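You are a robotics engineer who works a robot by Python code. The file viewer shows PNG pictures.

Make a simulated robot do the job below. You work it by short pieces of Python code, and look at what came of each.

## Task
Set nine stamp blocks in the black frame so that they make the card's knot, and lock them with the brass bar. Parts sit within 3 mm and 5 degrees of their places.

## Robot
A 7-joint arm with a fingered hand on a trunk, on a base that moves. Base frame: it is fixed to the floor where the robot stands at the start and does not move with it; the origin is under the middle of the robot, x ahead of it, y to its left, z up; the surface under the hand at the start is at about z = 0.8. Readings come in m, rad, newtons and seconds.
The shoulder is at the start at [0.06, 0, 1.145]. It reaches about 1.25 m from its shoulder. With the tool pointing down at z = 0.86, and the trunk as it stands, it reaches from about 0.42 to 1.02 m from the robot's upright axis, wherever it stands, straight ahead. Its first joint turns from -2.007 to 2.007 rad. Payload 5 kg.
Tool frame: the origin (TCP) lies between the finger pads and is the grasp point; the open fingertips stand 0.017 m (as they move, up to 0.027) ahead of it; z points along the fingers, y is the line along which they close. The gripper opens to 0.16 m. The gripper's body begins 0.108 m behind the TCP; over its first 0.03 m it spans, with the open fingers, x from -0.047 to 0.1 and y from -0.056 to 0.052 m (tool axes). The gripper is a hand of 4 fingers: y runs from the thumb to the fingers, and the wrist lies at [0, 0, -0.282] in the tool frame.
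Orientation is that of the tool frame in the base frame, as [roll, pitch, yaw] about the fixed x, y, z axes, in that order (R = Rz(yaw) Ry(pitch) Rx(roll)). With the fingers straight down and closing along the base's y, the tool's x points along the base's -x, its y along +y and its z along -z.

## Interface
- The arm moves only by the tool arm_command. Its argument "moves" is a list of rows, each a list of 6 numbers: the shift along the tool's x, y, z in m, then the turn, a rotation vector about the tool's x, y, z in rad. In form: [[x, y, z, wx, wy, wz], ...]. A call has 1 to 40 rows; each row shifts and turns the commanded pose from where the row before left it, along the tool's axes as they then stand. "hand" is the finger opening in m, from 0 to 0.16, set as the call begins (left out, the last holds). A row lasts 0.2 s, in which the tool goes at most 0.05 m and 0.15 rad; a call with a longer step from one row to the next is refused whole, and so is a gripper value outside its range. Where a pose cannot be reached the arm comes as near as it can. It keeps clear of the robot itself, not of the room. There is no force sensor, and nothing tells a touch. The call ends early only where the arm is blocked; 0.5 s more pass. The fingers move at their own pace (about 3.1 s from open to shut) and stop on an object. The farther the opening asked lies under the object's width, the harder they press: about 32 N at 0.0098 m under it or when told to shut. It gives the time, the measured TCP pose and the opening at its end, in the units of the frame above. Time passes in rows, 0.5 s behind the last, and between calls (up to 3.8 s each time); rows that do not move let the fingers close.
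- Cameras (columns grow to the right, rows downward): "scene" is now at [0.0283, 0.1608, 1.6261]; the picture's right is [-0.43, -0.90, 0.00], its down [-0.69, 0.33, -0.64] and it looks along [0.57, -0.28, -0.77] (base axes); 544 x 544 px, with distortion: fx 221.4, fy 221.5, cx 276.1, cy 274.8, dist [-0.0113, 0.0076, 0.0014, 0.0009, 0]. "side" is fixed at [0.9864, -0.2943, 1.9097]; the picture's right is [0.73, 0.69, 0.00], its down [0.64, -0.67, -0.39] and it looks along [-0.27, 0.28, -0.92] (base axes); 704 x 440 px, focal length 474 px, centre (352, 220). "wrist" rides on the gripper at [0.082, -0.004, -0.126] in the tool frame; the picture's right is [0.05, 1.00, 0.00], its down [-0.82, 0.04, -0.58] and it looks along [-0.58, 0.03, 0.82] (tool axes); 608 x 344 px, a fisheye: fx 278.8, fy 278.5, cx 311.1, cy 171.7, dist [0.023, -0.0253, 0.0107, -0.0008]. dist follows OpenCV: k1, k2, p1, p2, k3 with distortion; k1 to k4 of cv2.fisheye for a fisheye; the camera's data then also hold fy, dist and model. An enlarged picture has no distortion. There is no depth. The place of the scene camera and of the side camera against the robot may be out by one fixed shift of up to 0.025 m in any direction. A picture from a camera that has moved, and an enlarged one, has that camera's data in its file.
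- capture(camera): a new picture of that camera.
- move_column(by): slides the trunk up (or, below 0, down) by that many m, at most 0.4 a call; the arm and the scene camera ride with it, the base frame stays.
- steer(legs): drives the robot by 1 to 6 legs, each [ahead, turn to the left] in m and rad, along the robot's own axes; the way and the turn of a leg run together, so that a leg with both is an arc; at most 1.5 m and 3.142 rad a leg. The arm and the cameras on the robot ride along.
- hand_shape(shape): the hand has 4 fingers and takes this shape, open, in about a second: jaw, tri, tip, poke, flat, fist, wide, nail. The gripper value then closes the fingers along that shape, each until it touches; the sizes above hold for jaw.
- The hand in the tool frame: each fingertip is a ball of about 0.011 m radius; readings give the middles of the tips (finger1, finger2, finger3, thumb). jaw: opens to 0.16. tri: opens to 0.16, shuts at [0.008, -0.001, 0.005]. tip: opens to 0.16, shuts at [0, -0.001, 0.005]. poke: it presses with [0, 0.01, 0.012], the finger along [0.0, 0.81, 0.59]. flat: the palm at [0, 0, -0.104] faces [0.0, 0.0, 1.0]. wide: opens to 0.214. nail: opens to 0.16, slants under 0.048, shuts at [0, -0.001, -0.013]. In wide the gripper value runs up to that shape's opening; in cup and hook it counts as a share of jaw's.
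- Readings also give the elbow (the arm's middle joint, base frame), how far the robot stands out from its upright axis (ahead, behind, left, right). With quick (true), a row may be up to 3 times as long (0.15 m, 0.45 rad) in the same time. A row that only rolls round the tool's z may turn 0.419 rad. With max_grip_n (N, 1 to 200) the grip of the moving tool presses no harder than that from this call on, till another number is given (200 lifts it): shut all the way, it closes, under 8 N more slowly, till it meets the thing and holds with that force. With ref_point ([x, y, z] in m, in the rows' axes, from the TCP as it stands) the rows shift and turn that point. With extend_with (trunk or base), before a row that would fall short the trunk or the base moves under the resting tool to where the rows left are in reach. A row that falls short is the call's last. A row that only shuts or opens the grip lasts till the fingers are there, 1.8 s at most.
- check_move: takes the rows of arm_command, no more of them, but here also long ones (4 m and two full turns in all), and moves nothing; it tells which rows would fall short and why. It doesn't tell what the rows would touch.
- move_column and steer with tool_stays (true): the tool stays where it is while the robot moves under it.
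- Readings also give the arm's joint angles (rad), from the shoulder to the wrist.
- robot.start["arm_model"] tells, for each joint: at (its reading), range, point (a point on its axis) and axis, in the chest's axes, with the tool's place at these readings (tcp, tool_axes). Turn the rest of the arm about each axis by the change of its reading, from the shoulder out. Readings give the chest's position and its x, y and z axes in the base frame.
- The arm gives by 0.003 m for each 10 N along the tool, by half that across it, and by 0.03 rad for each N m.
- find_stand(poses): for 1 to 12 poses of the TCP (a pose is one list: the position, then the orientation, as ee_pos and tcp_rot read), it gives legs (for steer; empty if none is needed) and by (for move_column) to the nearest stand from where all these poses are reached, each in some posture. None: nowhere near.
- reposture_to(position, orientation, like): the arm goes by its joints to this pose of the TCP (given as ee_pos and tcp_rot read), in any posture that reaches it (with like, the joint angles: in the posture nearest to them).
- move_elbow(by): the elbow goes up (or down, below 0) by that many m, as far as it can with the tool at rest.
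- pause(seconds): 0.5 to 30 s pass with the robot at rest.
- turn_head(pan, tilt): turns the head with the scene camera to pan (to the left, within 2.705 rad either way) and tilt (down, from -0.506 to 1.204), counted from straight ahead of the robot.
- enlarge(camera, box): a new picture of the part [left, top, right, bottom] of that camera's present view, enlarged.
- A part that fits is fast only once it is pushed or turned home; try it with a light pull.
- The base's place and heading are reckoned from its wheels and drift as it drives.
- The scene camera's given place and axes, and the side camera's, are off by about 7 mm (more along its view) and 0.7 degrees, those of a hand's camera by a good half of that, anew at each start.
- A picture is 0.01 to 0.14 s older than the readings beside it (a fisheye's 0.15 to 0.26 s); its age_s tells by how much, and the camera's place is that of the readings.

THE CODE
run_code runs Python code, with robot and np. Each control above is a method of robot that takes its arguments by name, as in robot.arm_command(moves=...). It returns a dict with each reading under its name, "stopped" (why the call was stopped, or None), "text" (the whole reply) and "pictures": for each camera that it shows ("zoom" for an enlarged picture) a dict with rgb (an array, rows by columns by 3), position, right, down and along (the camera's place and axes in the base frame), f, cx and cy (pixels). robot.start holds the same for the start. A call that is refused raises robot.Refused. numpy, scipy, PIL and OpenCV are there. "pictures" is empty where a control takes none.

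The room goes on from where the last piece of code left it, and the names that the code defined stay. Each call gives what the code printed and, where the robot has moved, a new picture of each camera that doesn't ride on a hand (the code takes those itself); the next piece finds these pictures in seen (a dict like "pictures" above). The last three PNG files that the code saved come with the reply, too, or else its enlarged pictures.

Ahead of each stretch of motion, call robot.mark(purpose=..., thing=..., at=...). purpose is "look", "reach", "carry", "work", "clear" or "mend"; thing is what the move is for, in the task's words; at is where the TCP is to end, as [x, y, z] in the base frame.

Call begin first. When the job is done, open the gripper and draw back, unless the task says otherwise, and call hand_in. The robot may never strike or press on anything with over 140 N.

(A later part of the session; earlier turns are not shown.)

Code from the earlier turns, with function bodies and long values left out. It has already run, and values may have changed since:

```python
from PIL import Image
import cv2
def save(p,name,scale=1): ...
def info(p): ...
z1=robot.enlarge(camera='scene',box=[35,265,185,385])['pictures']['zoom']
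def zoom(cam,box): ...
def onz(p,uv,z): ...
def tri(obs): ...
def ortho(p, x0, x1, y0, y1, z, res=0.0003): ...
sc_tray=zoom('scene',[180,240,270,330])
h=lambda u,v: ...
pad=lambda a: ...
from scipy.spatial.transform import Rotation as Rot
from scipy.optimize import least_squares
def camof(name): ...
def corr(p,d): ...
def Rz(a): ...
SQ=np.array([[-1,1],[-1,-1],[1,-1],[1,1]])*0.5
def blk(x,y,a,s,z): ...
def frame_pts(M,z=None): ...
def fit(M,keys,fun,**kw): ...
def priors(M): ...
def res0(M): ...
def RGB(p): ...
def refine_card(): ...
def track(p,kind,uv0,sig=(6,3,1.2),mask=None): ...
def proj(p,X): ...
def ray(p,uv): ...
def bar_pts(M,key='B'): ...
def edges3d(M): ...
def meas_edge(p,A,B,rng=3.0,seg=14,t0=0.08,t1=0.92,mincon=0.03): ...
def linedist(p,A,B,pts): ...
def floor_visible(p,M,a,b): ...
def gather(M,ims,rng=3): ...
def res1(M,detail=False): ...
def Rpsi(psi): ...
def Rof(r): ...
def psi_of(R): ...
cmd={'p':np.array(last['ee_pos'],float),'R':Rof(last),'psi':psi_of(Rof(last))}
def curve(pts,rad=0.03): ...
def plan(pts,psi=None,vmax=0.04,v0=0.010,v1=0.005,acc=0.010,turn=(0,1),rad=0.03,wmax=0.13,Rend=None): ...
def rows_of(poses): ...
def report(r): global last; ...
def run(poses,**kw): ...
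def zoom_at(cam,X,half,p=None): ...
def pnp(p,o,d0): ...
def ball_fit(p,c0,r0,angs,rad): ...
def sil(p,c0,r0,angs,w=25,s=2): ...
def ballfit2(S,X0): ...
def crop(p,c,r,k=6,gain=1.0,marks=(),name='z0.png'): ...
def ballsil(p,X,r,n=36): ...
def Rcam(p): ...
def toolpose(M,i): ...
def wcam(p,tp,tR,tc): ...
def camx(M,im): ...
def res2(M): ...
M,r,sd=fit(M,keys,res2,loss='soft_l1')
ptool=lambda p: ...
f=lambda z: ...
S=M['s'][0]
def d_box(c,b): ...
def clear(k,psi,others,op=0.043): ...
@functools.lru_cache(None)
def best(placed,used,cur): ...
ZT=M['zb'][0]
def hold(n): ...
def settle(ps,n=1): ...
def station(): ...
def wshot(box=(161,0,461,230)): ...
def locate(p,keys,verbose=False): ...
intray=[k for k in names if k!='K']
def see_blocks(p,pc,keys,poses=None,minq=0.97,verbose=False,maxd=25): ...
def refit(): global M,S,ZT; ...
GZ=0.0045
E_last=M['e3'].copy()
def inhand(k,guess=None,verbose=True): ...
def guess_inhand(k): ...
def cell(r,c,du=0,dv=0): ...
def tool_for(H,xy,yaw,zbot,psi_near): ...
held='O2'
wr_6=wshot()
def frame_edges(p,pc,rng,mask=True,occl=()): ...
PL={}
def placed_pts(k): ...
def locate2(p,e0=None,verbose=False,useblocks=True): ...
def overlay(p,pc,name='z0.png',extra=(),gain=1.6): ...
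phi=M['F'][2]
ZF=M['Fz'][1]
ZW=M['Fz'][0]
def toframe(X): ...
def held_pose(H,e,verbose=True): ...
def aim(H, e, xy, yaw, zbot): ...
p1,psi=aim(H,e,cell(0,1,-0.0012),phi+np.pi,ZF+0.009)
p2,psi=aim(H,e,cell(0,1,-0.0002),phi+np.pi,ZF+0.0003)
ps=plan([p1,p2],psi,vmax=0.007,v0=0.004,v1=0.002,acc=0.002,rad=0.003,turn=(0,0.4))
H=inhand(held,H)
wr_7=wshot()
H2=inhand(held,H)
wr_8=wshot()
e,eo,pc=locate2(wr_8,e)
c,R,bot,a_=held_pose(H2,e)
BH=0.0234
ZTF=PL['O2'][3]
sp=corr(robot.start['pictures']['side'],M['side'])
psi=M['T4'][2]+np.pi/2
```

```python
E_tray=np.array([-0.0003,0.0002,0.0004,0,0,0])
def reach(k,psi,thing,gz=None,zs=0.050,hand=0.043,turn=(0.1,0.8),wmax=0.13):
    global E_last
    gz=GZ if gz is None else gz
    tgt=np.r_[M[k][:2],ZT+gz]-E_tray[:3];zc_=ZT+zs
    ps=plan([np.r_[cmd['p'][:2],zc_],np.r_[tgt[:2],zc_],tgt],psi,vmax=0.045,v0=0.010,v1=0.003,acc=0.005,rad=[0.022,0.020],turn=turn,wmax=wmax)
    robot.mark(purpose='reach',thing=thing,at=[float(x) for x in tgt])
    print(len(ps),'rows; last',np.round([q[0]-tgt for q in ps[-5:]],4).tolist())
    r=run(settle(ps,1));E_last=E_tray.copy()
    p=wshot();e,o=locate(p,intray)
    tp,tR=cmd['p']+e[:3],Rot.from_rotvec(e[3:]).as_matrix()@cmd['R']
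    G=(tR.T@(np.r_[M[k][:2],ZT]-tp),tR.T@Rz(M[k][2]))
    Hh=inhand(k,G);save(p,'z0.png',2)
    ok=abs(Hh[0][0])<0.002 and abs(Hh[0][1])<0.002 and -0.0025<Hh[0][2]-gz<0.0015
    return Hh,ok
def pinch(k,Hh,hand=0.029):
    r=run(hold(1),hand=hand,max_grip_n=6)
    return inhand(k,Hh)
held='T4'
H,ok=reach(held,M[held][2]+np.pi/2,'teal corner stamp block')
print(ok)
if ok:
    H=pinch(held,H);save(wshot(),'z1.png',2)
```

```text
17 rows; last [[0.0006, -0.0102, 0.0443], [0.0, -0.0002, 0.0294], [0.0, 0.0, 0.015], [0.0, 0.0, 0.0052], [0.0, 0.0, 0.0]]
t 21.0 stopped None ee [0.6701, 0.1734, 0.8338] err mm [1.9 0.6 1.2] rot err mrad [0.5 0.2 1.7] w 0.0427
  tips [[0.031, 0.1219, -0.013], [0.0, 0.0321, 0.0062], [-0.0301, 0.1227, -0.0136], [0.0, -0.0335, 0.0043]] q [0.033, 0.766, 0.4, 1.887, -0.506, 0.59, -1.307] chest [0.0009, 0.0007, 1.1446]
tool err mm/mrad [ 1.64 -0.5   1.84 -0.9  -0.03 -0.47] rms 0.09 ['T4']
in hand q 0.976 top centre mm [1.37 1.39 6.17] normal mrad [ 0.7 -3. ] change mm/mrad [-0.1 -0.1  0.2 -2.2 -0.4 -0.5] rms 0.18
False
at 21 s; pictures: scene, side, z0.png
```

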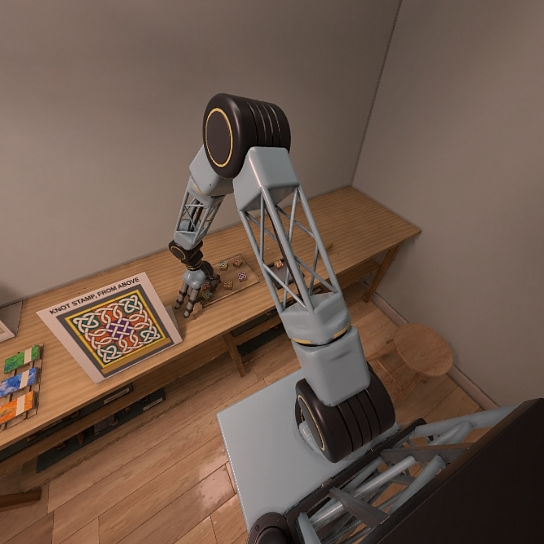

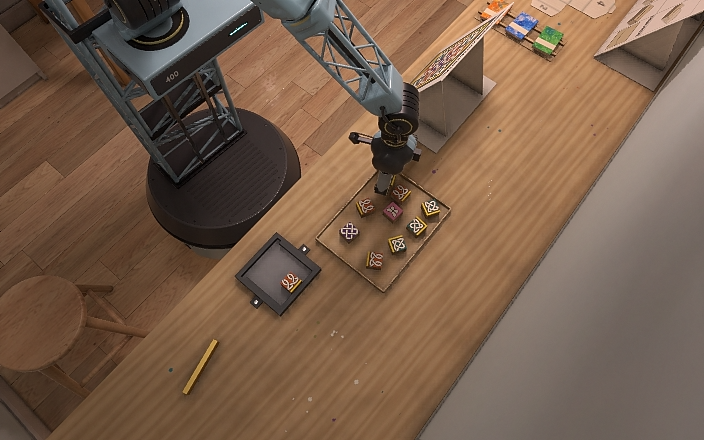

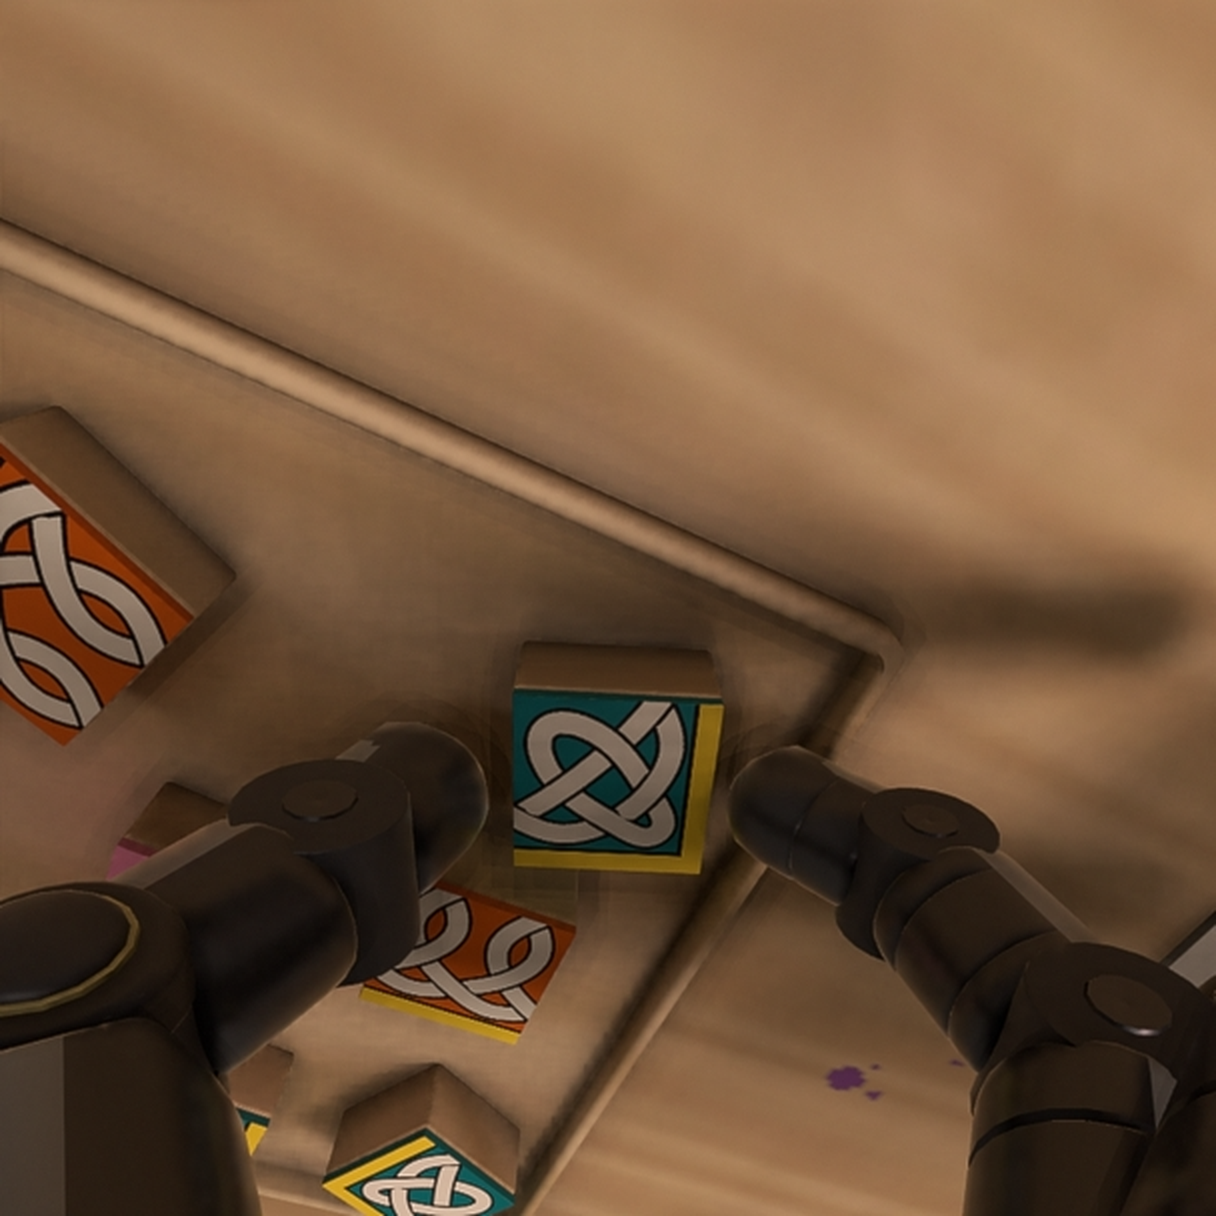

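```python
H=pinch(held,H);save(wshot(),'z1.png',2)
```

```text
t 22.1 stopped None ee [0.6703, 0.1734, 0.8335] err mm [2.1 0.6 0.9] rot err mrad [0.5 0.2 1.7] w 0.0328
  tips [[0.0306, 0.1074, -0.0017], [0.0008, 0.0262, 0.0059], [-0.0292, 0.1081, -0.0014], [-0.0003, -0.0285, 0.0039]] q [0.033, 0.766, 0.4, 1.887, -0.506, 0.59, -1.306] chest [0.0009, 0.0005, 1.1446]
in hand q 0.96 top centre mm [1.35 0.32 3.76] normal mrad [ 3.3 -8.8] change mm/mrad [-0.  -1.1 -2.4 -5.8 -2.6  6.9] rms 0.26
at 22 s; pictures: scene, side, z1.png
```

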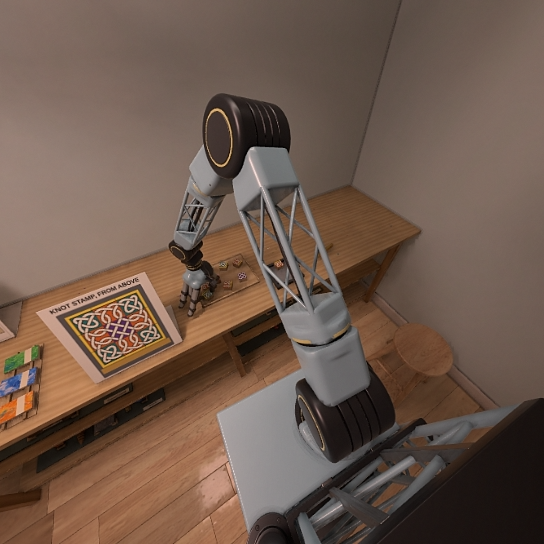

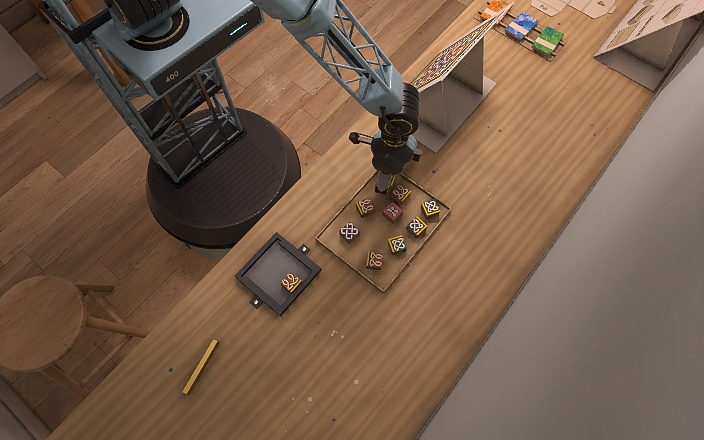

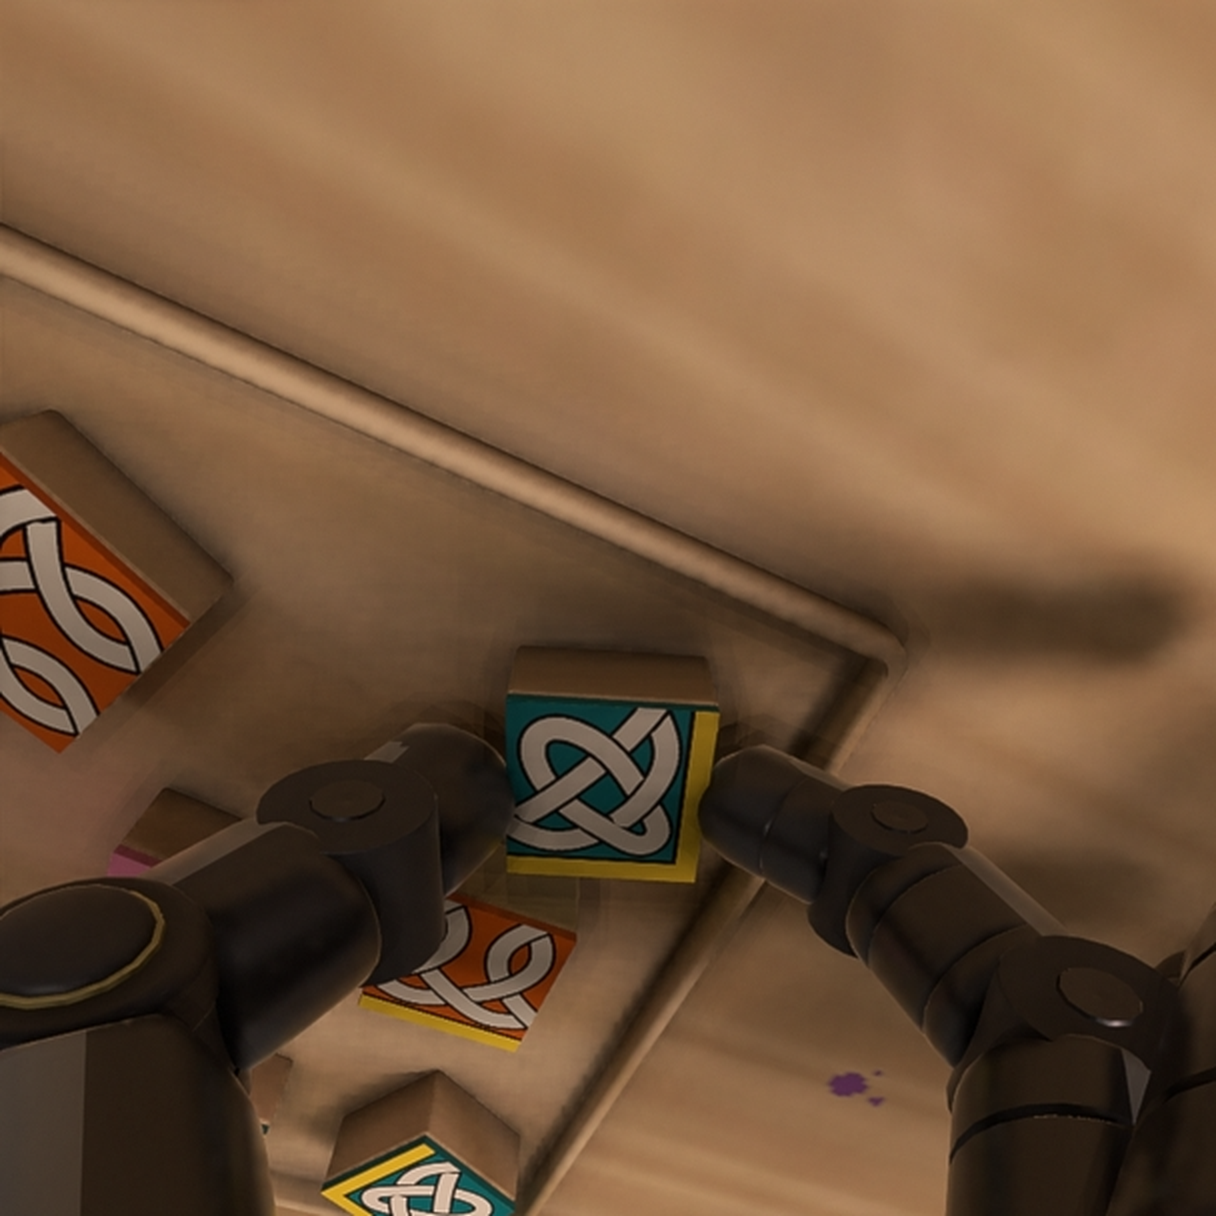

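```python
E_fr=np.array([0.0001,0.0,0.0001,0,0,0])
def carry(k,H,xy,yaw,psi_near,thing,zbot=0.029,turn=(0.1,0.85),wmax=0.14):
    tgt,psi=tool_for(H,xy,yaw,ZF+zbot,psi_near);tgt=tgt-E_fr[:3]
    zc_=ZT+BH+H[0][2]+0.022
    ps=plan([np.r_[cmd['p'][:2],zc_],np.r_[tgt[:2],zc_],tgt],psi,vmax=0.04,v0=0.008,v1=0.002,acc=0.005,rad=[0.018,0.03],turn=turn,wmax=wmax)
    print(len(ps),'rows',np.round(tgt,4),round(np.degrees(psi),1))
    robot.mark(purpose='carry',thing=thing,at=[float(x) for x in tgt-[0,0,zbot-0.003]])
    r=run(settle(ps,2))
    return look(k,H)
def locate3(p,e0):
    # frame edges, then the placed blocks as they are seen now
    e,eo,pc=locate2(p,e0)
    o=see_blocks(p,pc,list(PL),poses={k:placed_pts(k) for k in PL},minq=0.93)
    for k,uv in o.items():
        f=lambda x:(proj(pc,blk(x[0],x[1],x[2],S,x[3]))-uv).ravel()
        x=least_squares(f,PL[k],x_scale=0.001).x
        print('   seen',k,'uvz',np.round(toframe(x[[0,1,3]])[0]*1e3,2),'yaw',round(np.degrees((x[2]-phi+np.pi/4)%(np.pi/2)-np.pi/4),2),'was',np.round(toframe(PL[k][[0,1,3]])[0]*1e3,2))
    return e,eo,pc
def look(k,H,e0=None):
    global wr_now
    H=inhand(k,H);wr_now=wshot();e,eo,pc=locate3(wr_now,E_fr if e0 is None else e0);held_pose(H,e);overlay(wr_now,pc)
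    return H,e
intray.remove(held)
H,e=carry(held,H,cell(0,2,-0.0014,-0.0007),phi+np.pi,phi-np.pi/2,'teal corner stamp block')
```

```text
23 rows [ 0.6902 -0.2236  0.8617] -85.3
t 27.2 stopped None ee [0.6912, -0.2225, 0.8626] err mm [1.  1.1 0.9] rot err mrad [ 2.  -0.4 -0.1] w 0.0328
  tips [[0.0302, 0.1012, 0.0018], [0.0008, 0.0262, 0.0059], [-0.0297, 0.101, 0.0019], [-0.0003, -0.0285, 0.0039]] q [0.333, 0.723, -0.01, 1.787, 0.017, 0.634, -0.436] chest [0.001, 0.0004, 1.1446]
in hand q 0.994 top centre mm [1.26 0.79 3.8 ] normal mrad [ 3.4 -2. ] change mm/mrad [-0.1  0.5  0.   6.9 -0.1  1.7] rms 0.17
tool err mm/mrad [-1.32  1.02  1.43  3.39 -0.56  0.47] sd [0.27 0.25 0.36 4.28 3.77 1.48] n 11
   seen O2 uvz [-18.55   0.    24.04] yaw 0.14 was [-17.87   0.2   23.66]
held: top uvz [-20.6  -36.1   53.68] bottom [-20.53 -36.1   30.28] yaw err deg -0.07 u [-38.33  -2.73] v [-53.9 -18.3] z [30.23 30.33]
at 27 s; pictures: scene, side, z0.png
```

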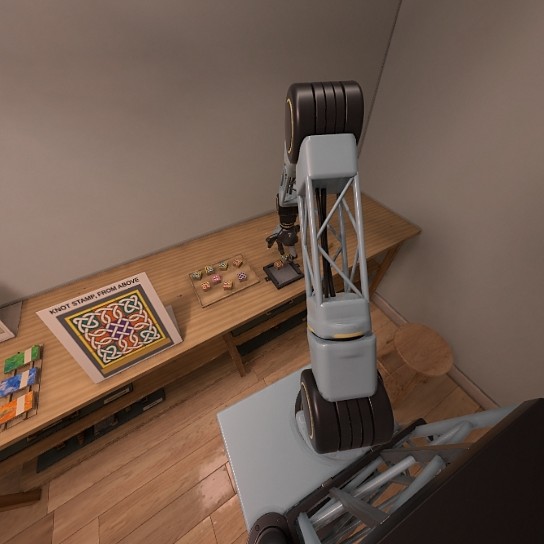

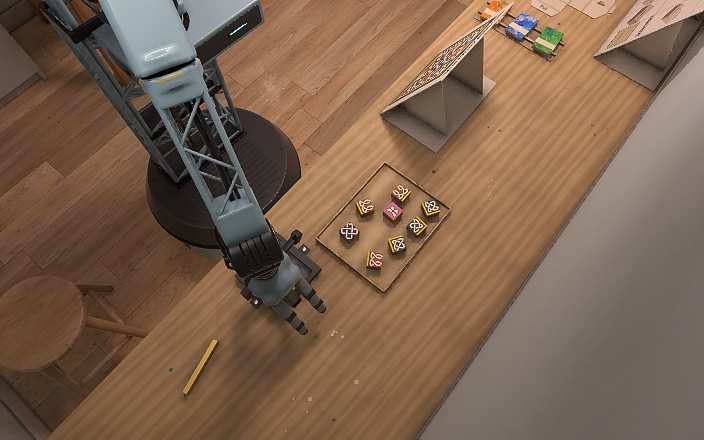

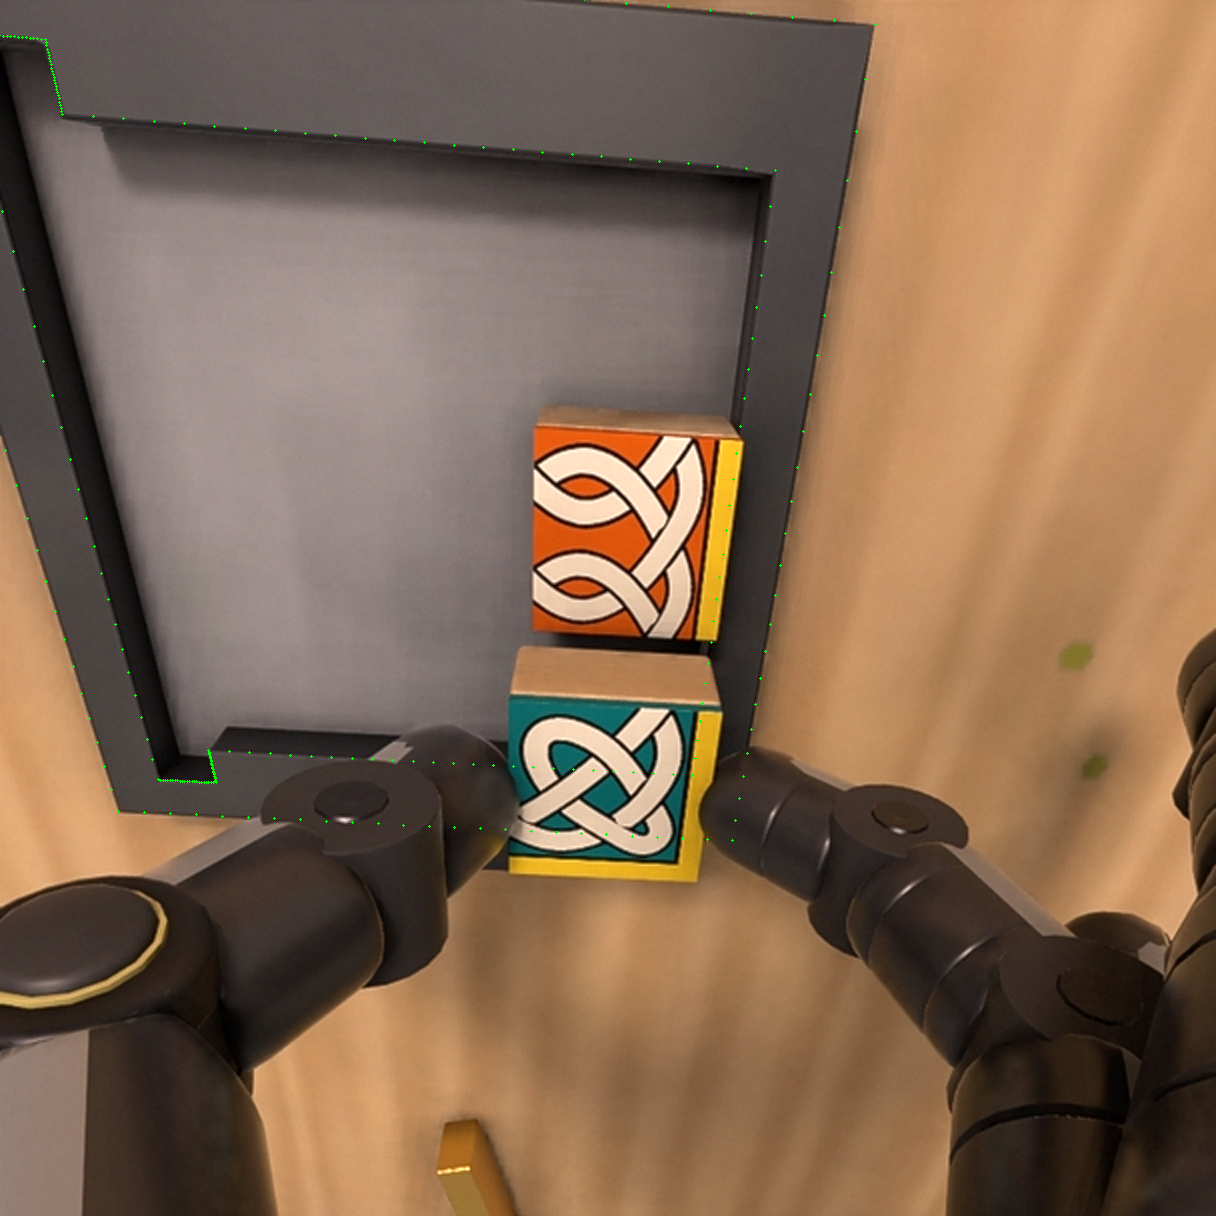

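```python
def uv2xy(u,v): return (Rz(phi)@[u*1e-3,v*1e-3,0])[:2]+M['F'][:2]
def lower(k,H,e,way,yaw,thing,tcpz,vmax=0.007):
    # way: list of (u,v,z of bottom) in mm; the last z is set by tcpz (true TCP height)
    ee=e.copy();ee[2]=0.0002;pts=[]
    for u,v,z in way:
        p,psi=aim(H,ee,uv2xy(u,v),yaw,ZF+(z or 0)*1e-3)
        if z is None: p[2]=tcpz-ee[2]
        pts.append(p)
    robot.mark(purpose='carry',thing=thing,at=[float(x) for x in pts[-1]])
    ps=plan(pts,psi,vmax=vmax,v0=0.004,v1=0.0015,acc=0.0015,rad=0.003,turn=(0,0.25))
    r=run(settle(ps,1))
    return look(k,H,ee)
e[1]=0.00075;e[0]=-0.0011
H,e=lower(held,H,e,[(-19.6,-36.5,23),(-19.3,-35.9,14),(-18.5,-36.2,None)],phi+np.pi,'teal corner stamp block',ZW+0.0176)
```

```text
t 28.7 stopped None ee [0.6932, -0.2213, 0.8368] err mm [1.2 2.  1.5] rot err mrad [ 2.1 -1.4 -1.3] w 0.0328
  tips [[0.0302, 0.1012, 0.0018], [0.0008, 0.0262, 0.0059], [-0.0297, 0.101, 0.0019], [-0.0003, -0.0285, 0.0039]] q [0.332, 0.763, -0.009, 1.784, 0.017, 0.595, -0.435] chest [0.0009, 0.0004, 1.1446]
in hand q 0.994 top centre mm [1.26 0.79 3.81] normal mrad [ 3.4 -2. ] change mm/mrad [-0.   0.   0.  -0.  -0.  -0.1] rms 0.16
tool err mm/mrad [-1.63  1.9   1.99 -0.04 -0.97 -1.85] sd [0.22 0.13 0.39 3.74 4.11 2.02] n 5
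   seen O2 uvz [-18.48   1.11  24.02] yaw -0.1 was [-17.87   0.2   23.66]
held: top uvz [-18.99 -35.03  27.83] bottom [-18.92 -35.12   4.43] yaw err deg -0.13 u [-36.74  -1.1 ] v [-52.93 -17.3 ] z [4.31 4.54]
at 29 s; pictures: scene, side, z0.png
```

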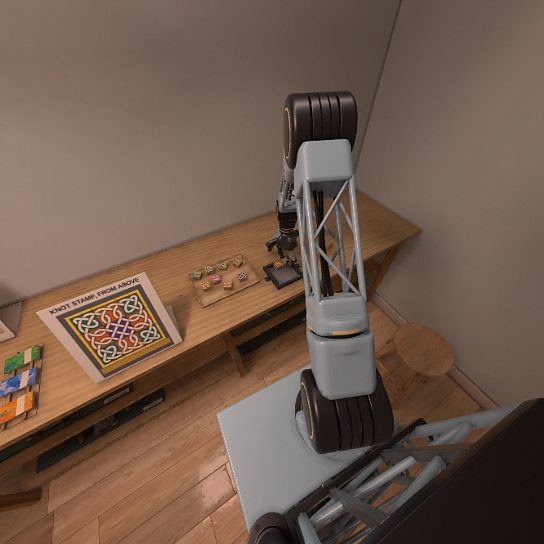

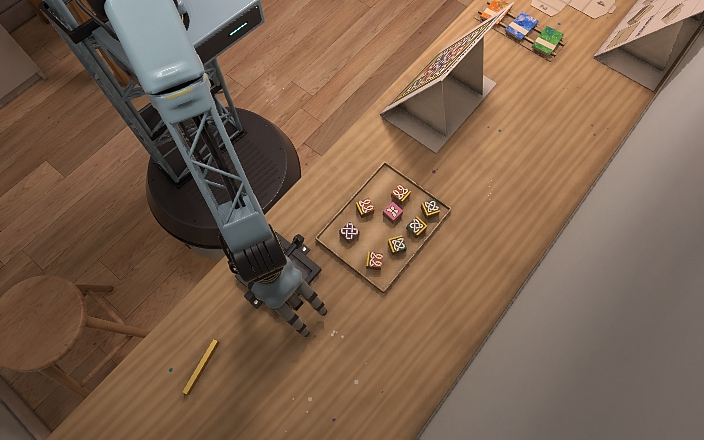

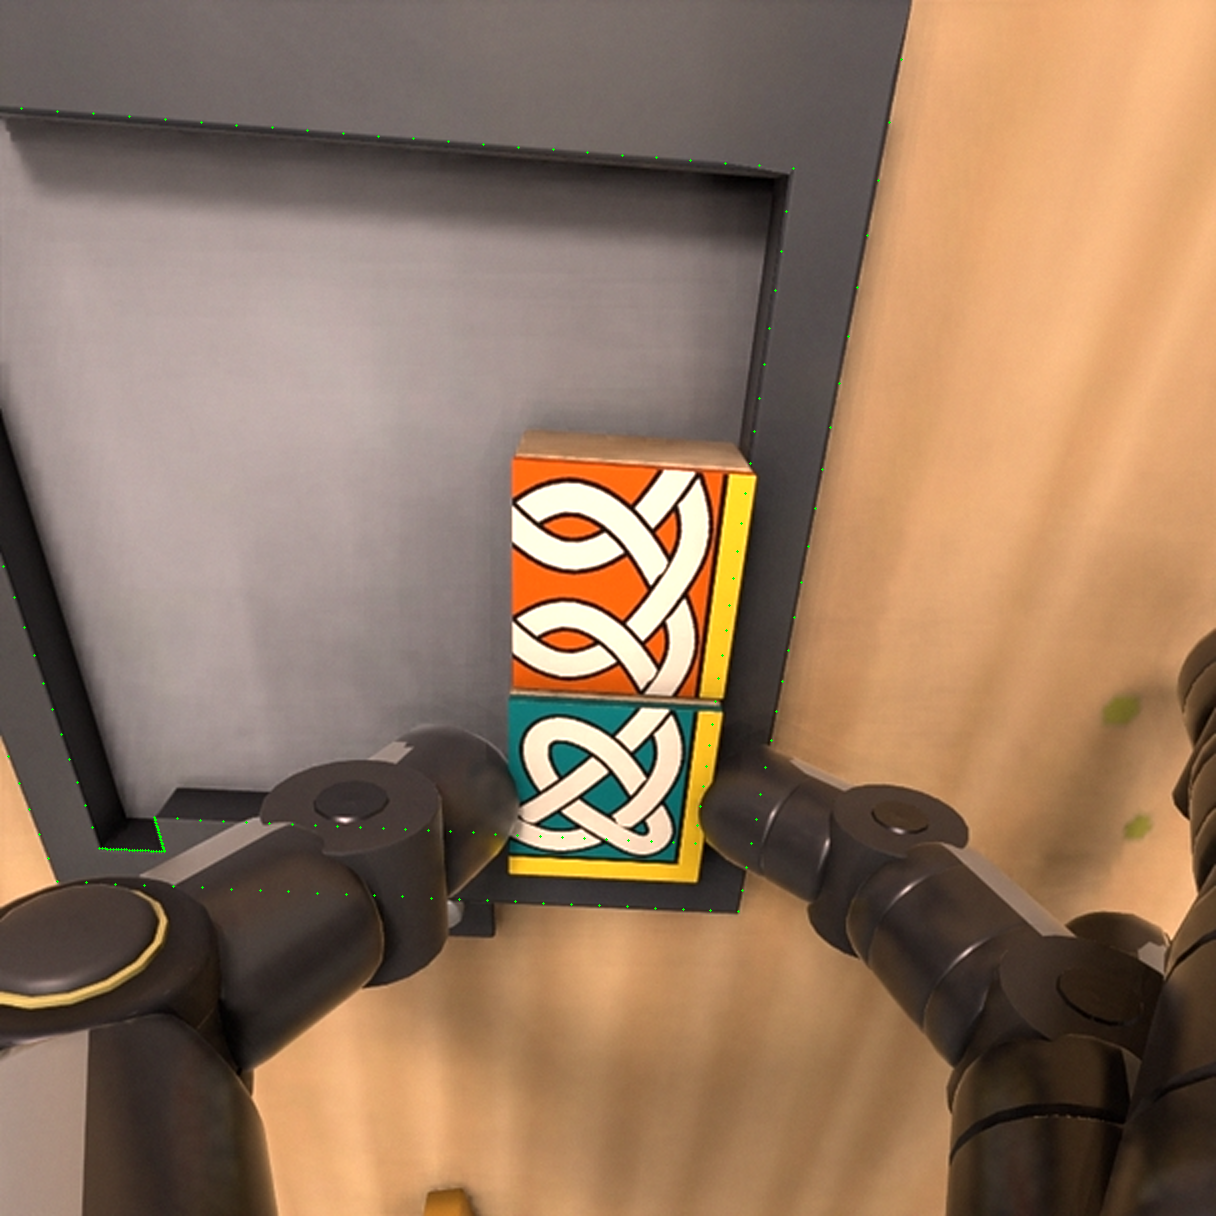

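```python
pw=robot.capture(camera='wrist')['pictures']['wrist']
cam_now=lambda p:wcam(p,cmd['p']+e[:3],Rot.from_rotvec(e[3:]).as_matrix()@cmd['R'],M['tc'])
F=frame_pts(M);ims=[]
for k in ['ifl','str','stl']:
    u,v=proj(cam_now(pw),F[k])[0];print(k,u,v)
    z=zoom('wrist',[int(u-35),int(max(0,v-35)),int(u+35),int(max(v+35,50))]);globals()['wr_c'+k]=z
    im=np.clip(RGB(z)*2.5,0,255).astype(np.uint8);pc_=cam_now(z)
    for kk,(A,B) in edges3d(M).items():
        if kk[0]=='B':continue
        P=A+np.linspace(0,1,int(np.linalg.norm(A-B)/0.002)+2)[:,None]*(B-A);P=P[(P-pc_['position'])@pc_['along']>0.01]
        if len(P):
            for q in proj(pc_,P):
                if np.abs(q).max()<3000: cv2.circle(im,(int(round(q[0])),int(round(q[1]))),1,(0,255,0) if kk[0]=='F' else (255,0,0),-1)
    Image.fromarray(im).resize((1216,1216),Image.LANCZOS).save(f'z{len(ims)}.png');ims.append(im)
```

```text
ifl 360.44050544896265 -12.976481787978798
str 176.96337283394539 160.7365357993471
stl 152.8094404015451 -8.172638422366504
at 29 s; pictures: z0.png, z1.png, z2.png
```

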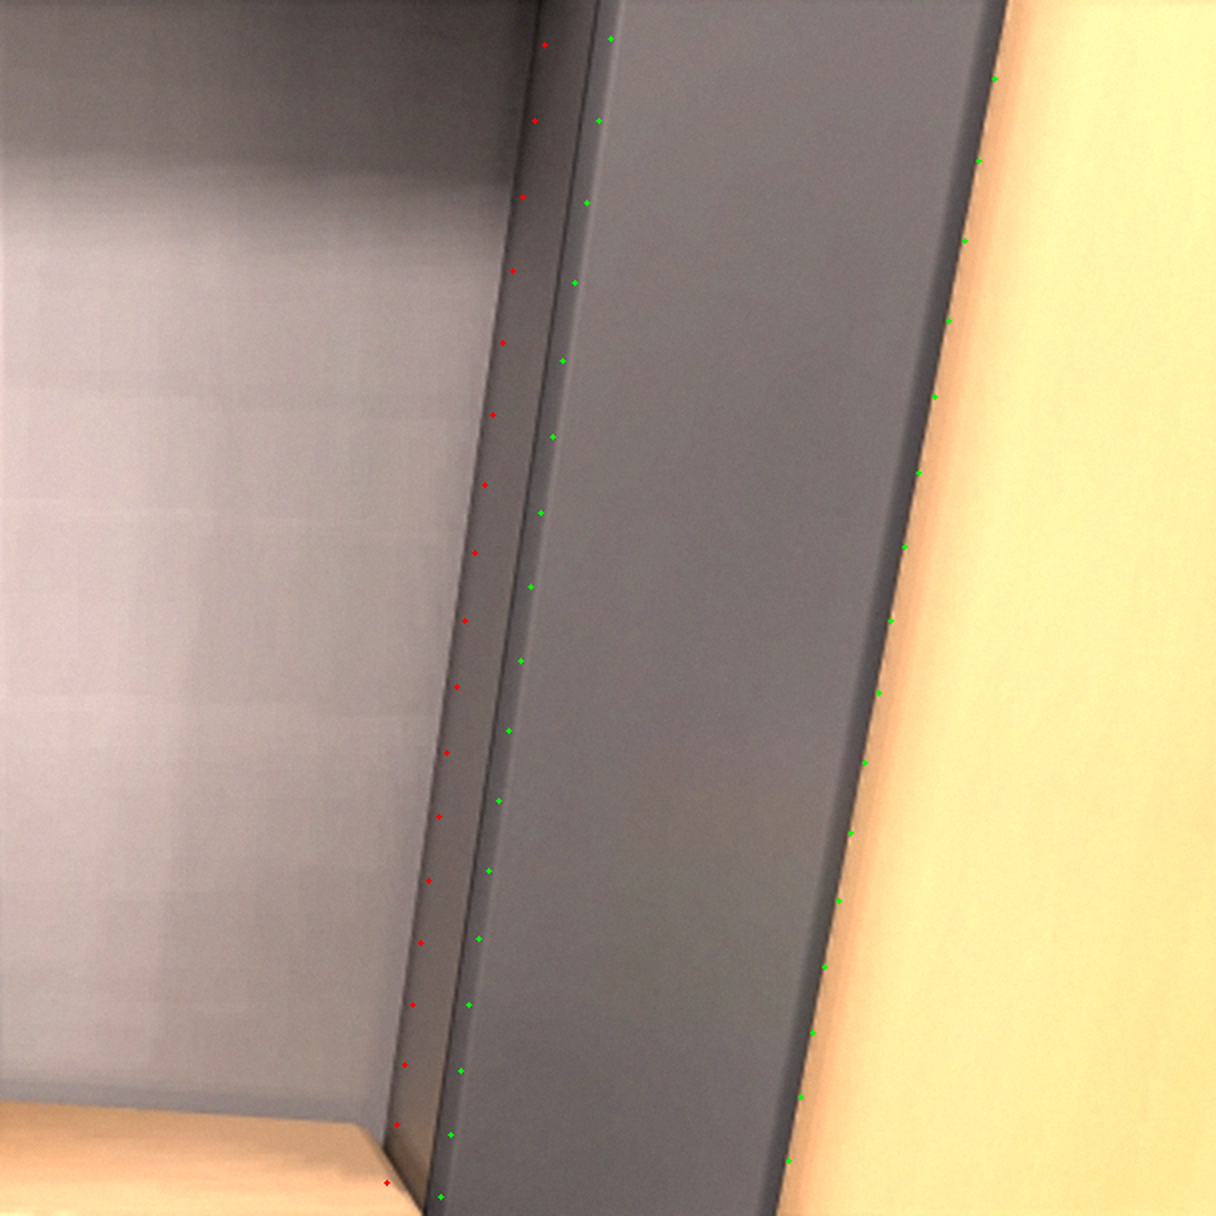

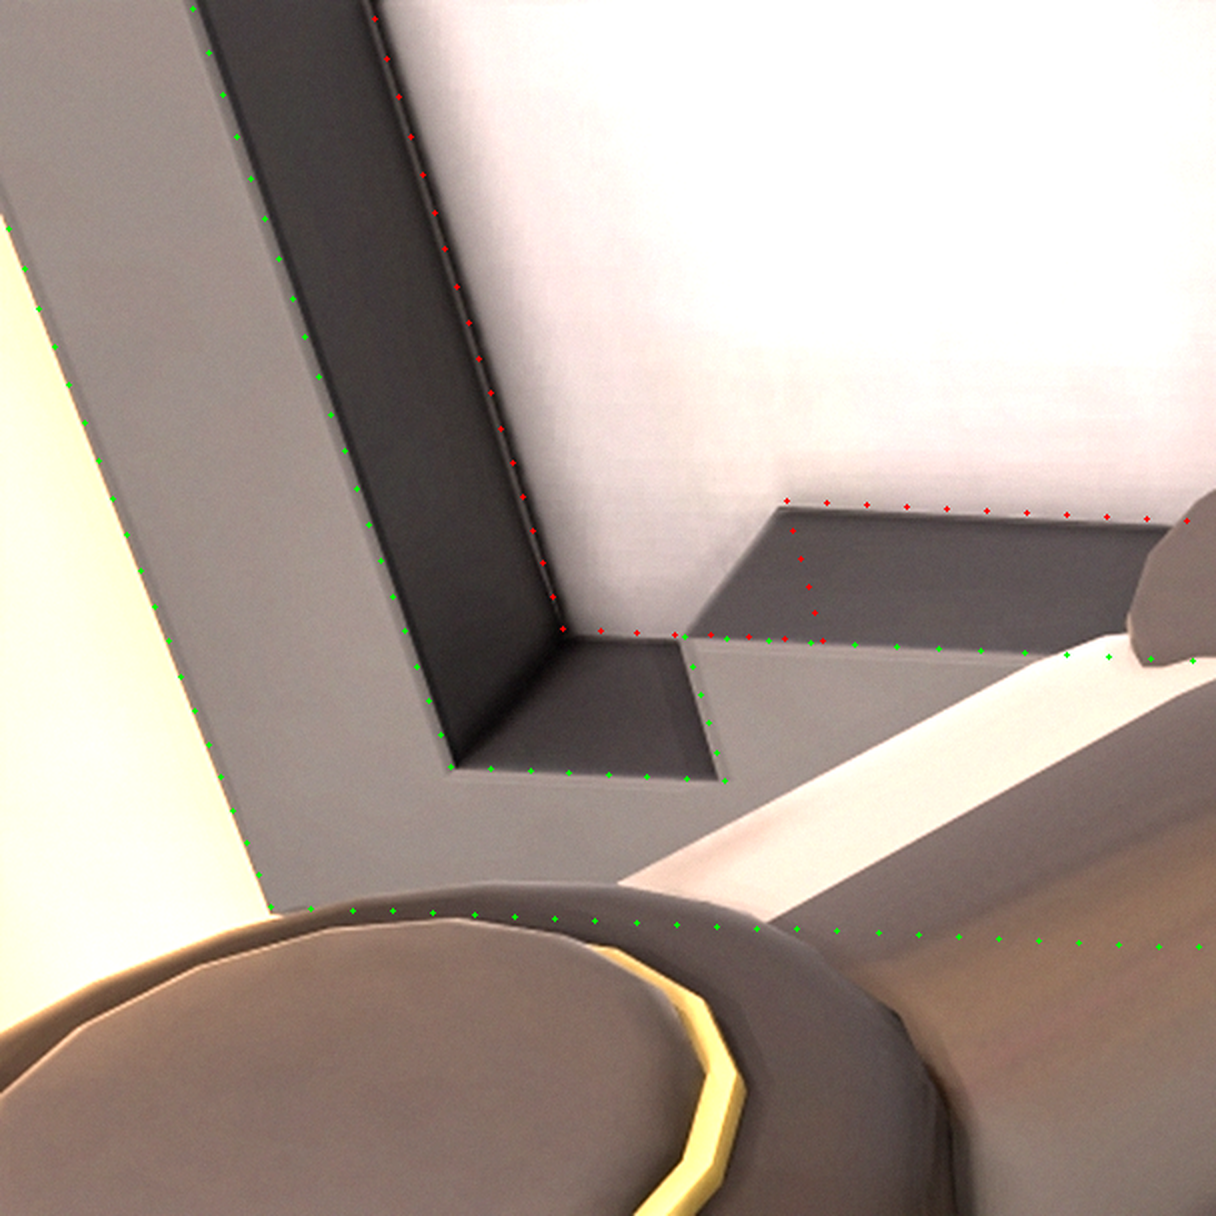

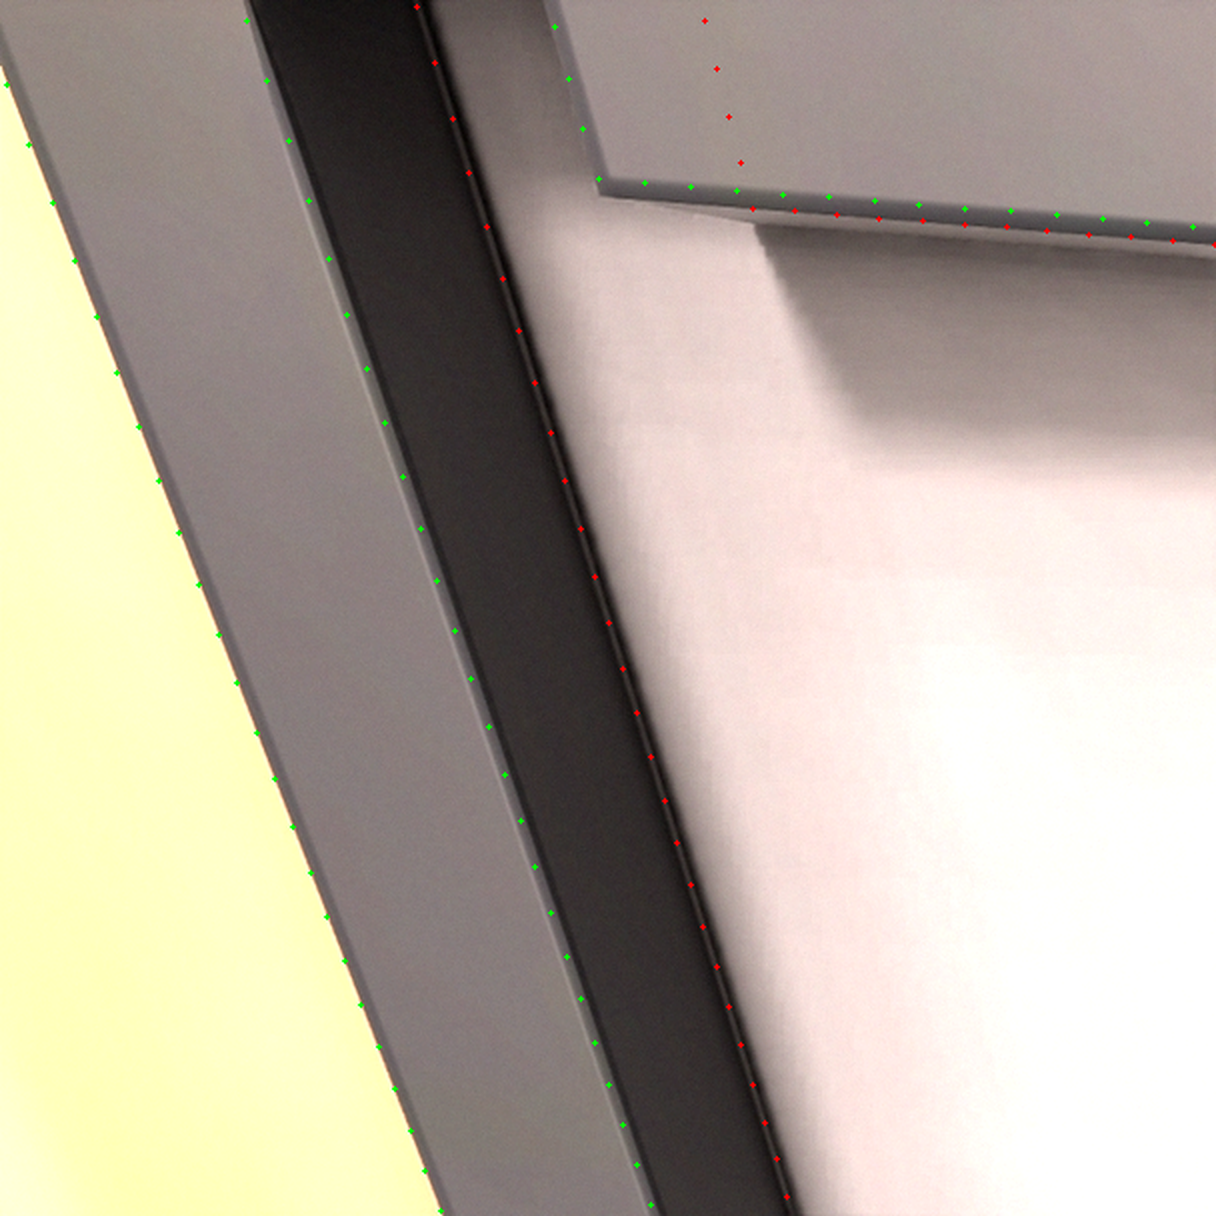

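```python
def nudge(k,H,e,du,dv,dz=0,thing='stamp block',dpsi=0):
    tgt=cmd['p']+Rz(phi)@np.array([du,dv,dz])*1e-3
    robot.mark(purpose='carry',thing=thing,at=[float(x) for x in tgt])
    r=run(settle([(tgt,Rz(dpsi)@cmd['R'],cmd['psi']+dpsi)],1))
    return look(k,H,e)
H,e=nudge(held,H,e,0.6,-1.9,0,'teal corner stamp block')
```

```text
t 29.3 stopped None ee [0.692, -0.2238, 0.8364] err mm [-0.8  1.3  1.1] rot err mrad [ 2.1 -1.4 -1.3] w 0.0328
  tips [[0.0302, 0.1012, 0.0018], [0.0008, 0.0262, 0.0059], [-0.0297, 0.101, 0.0019], [-0.0003, -0.0285, 0.0039]] q [0.335, 0.764, -0.009, 1.78, 0.017, 0.597, -0.438] chest [0.0009, 0.0004, 1.1446]
in hand q 0.994 top centre mm [1.26 0.79 3.81] normal mrad [ 3.4 -2.1] change mm/mrad [ 0.   0.  -0.  -0.1  0.1 -0. ] rms 0.16
tool err mm/mrad [-1.86  2.8   0.88 -0.19 -1.23 -1.73] sd [0.22 0.13 0.4  3.74 4.27 1.98] n 5
   seen O2 uvz [-18.47   1.11  23.98] yaw -0.1 was [-17.87   0.2   23.66]
held: top uvz [-18.55 -36.02  26.71] bottom [-18.47 -36.1    3.31] yaw err deg -0.12 u [-36.28  -0.66] v [-53.92 -18.29] z [3.19 3.44]
at 29 s; pictures: scene, side, z0.png
```

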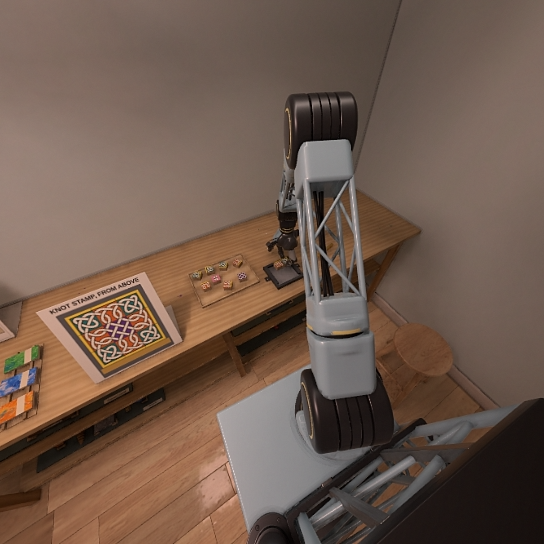

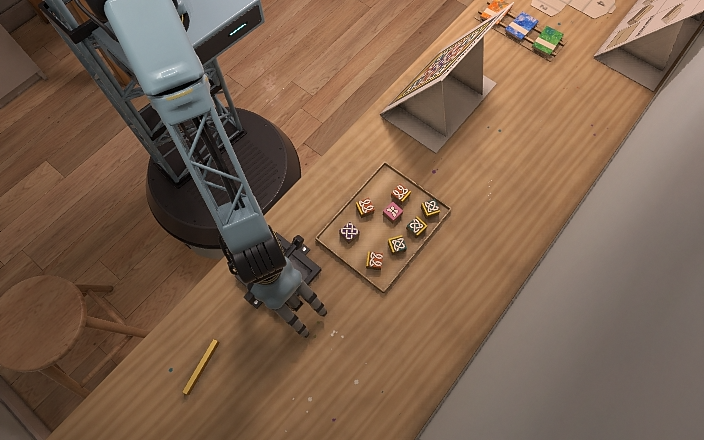

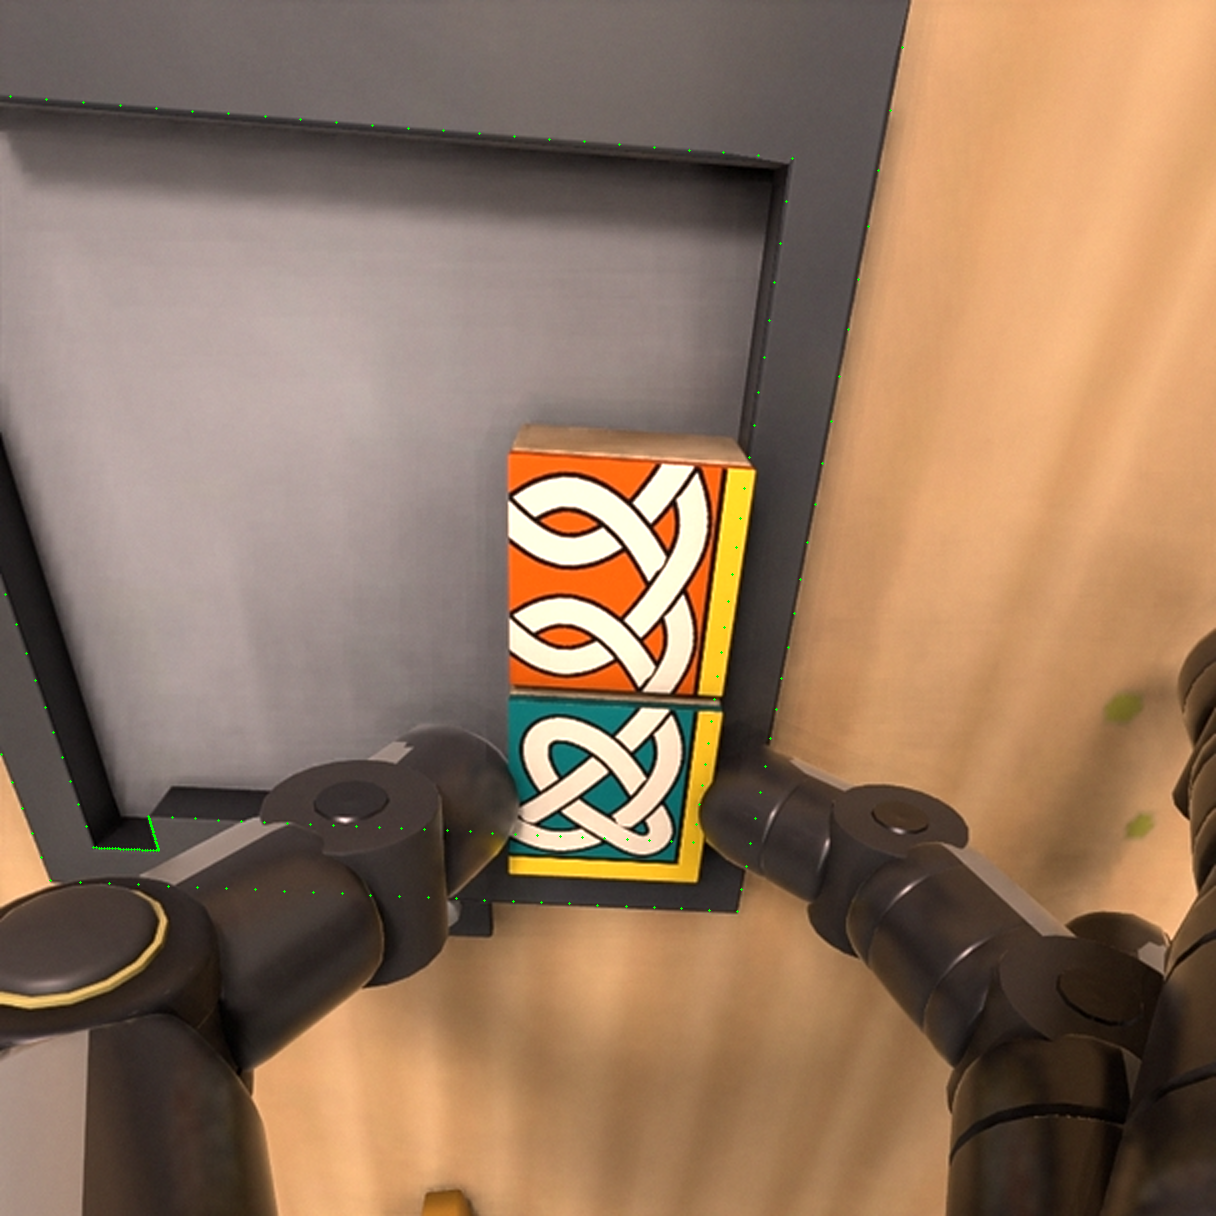

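```python
def settle(ps,n=1):
    # a short tail of tiny rows, so that the arm has arrived when the hand camera's picture is made
    q,R,psi=ps[-1];prev=ps[-2][0] if len(ps)>1 else cmd['p']
    d=q-prev;L=np.linalg.norm(d)
    if L<1e-5: return ps
    d=d/L;st=[min(0.0006,L*0.3),min(0.00015,L*0.1)][-n:]
    return ps[:-1]+[(q-d*s,R,psi) for s in st]+[ps[-1]]
def release(k,H,e,thing,hand=0.043,drop=0.003):
    global wr_now
    robot.mark(purpose='clear',thing=thing,at=[float(x) for x in cmd['p']+[0,0,0.03]])
    r=run(hold(1),hand=hand)
    wr_now=wshot();e,eo,pc=locate3(wr_now,e)
    tz=(cmd['p']+e[:3])[2]-ZTF
    H2=inhand(k,(np.r_[H[0][:2],tz],H[1]));c,R,bot,a_=held_pose(H2,e)
    PL[k]=np.r_[c[:2],a_,c[2]];overlay(wr_now,pc)
    return e
e=release(held,H,e,'teal corner stamp block')
```

```text
t 30.8 stopped None ee [0.6922, -0.2238, 0.8364] err mm [-0.6  1.3  1.1] rot err mrad [ 2.1 -1.4 -1.3] w 0.0418
  tips [[0.0297, 0.1193, -0.0097], [0.0001, 0.0313, 0.0065], [-0.0302, 0.1193, -0.0098], [-0.0003, -0.0338, 0.004]] q [0.335, 0.764, -0.009, 1.78, 0.017, 0.597, -0.438] chest [0.0009, 0.0004, 1.1446]
tool err mm/mrad [-1.36  1.69  0.79 -0.19 -1.32 -1.79] sd [0.23 0.13 0.42 3.8  4.36 2.04] n 5
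   seen O2 uvz [-18.47   1.11  23.97] yaw -0.11 was [-17.87   0.2   23.66]
in hand q 0.994 top centre mm [1.61 0.5  6.54] normal mrad [ 2.1 -0.4] change mm/mrad [ 0.3 -0.3 -0.2  1.7  1.2 -0.3] rms 0.14
held: top uvz [-18.41 -36.81  23.9 ] bottom [-18.37 -36.87   0.5 ] yaw err deg -0.11 u [-36.18  -0.56] v [-54.68 -19.06] z [0.43 0.57]
at 31 s; pictures: scene, side, z0.png
```

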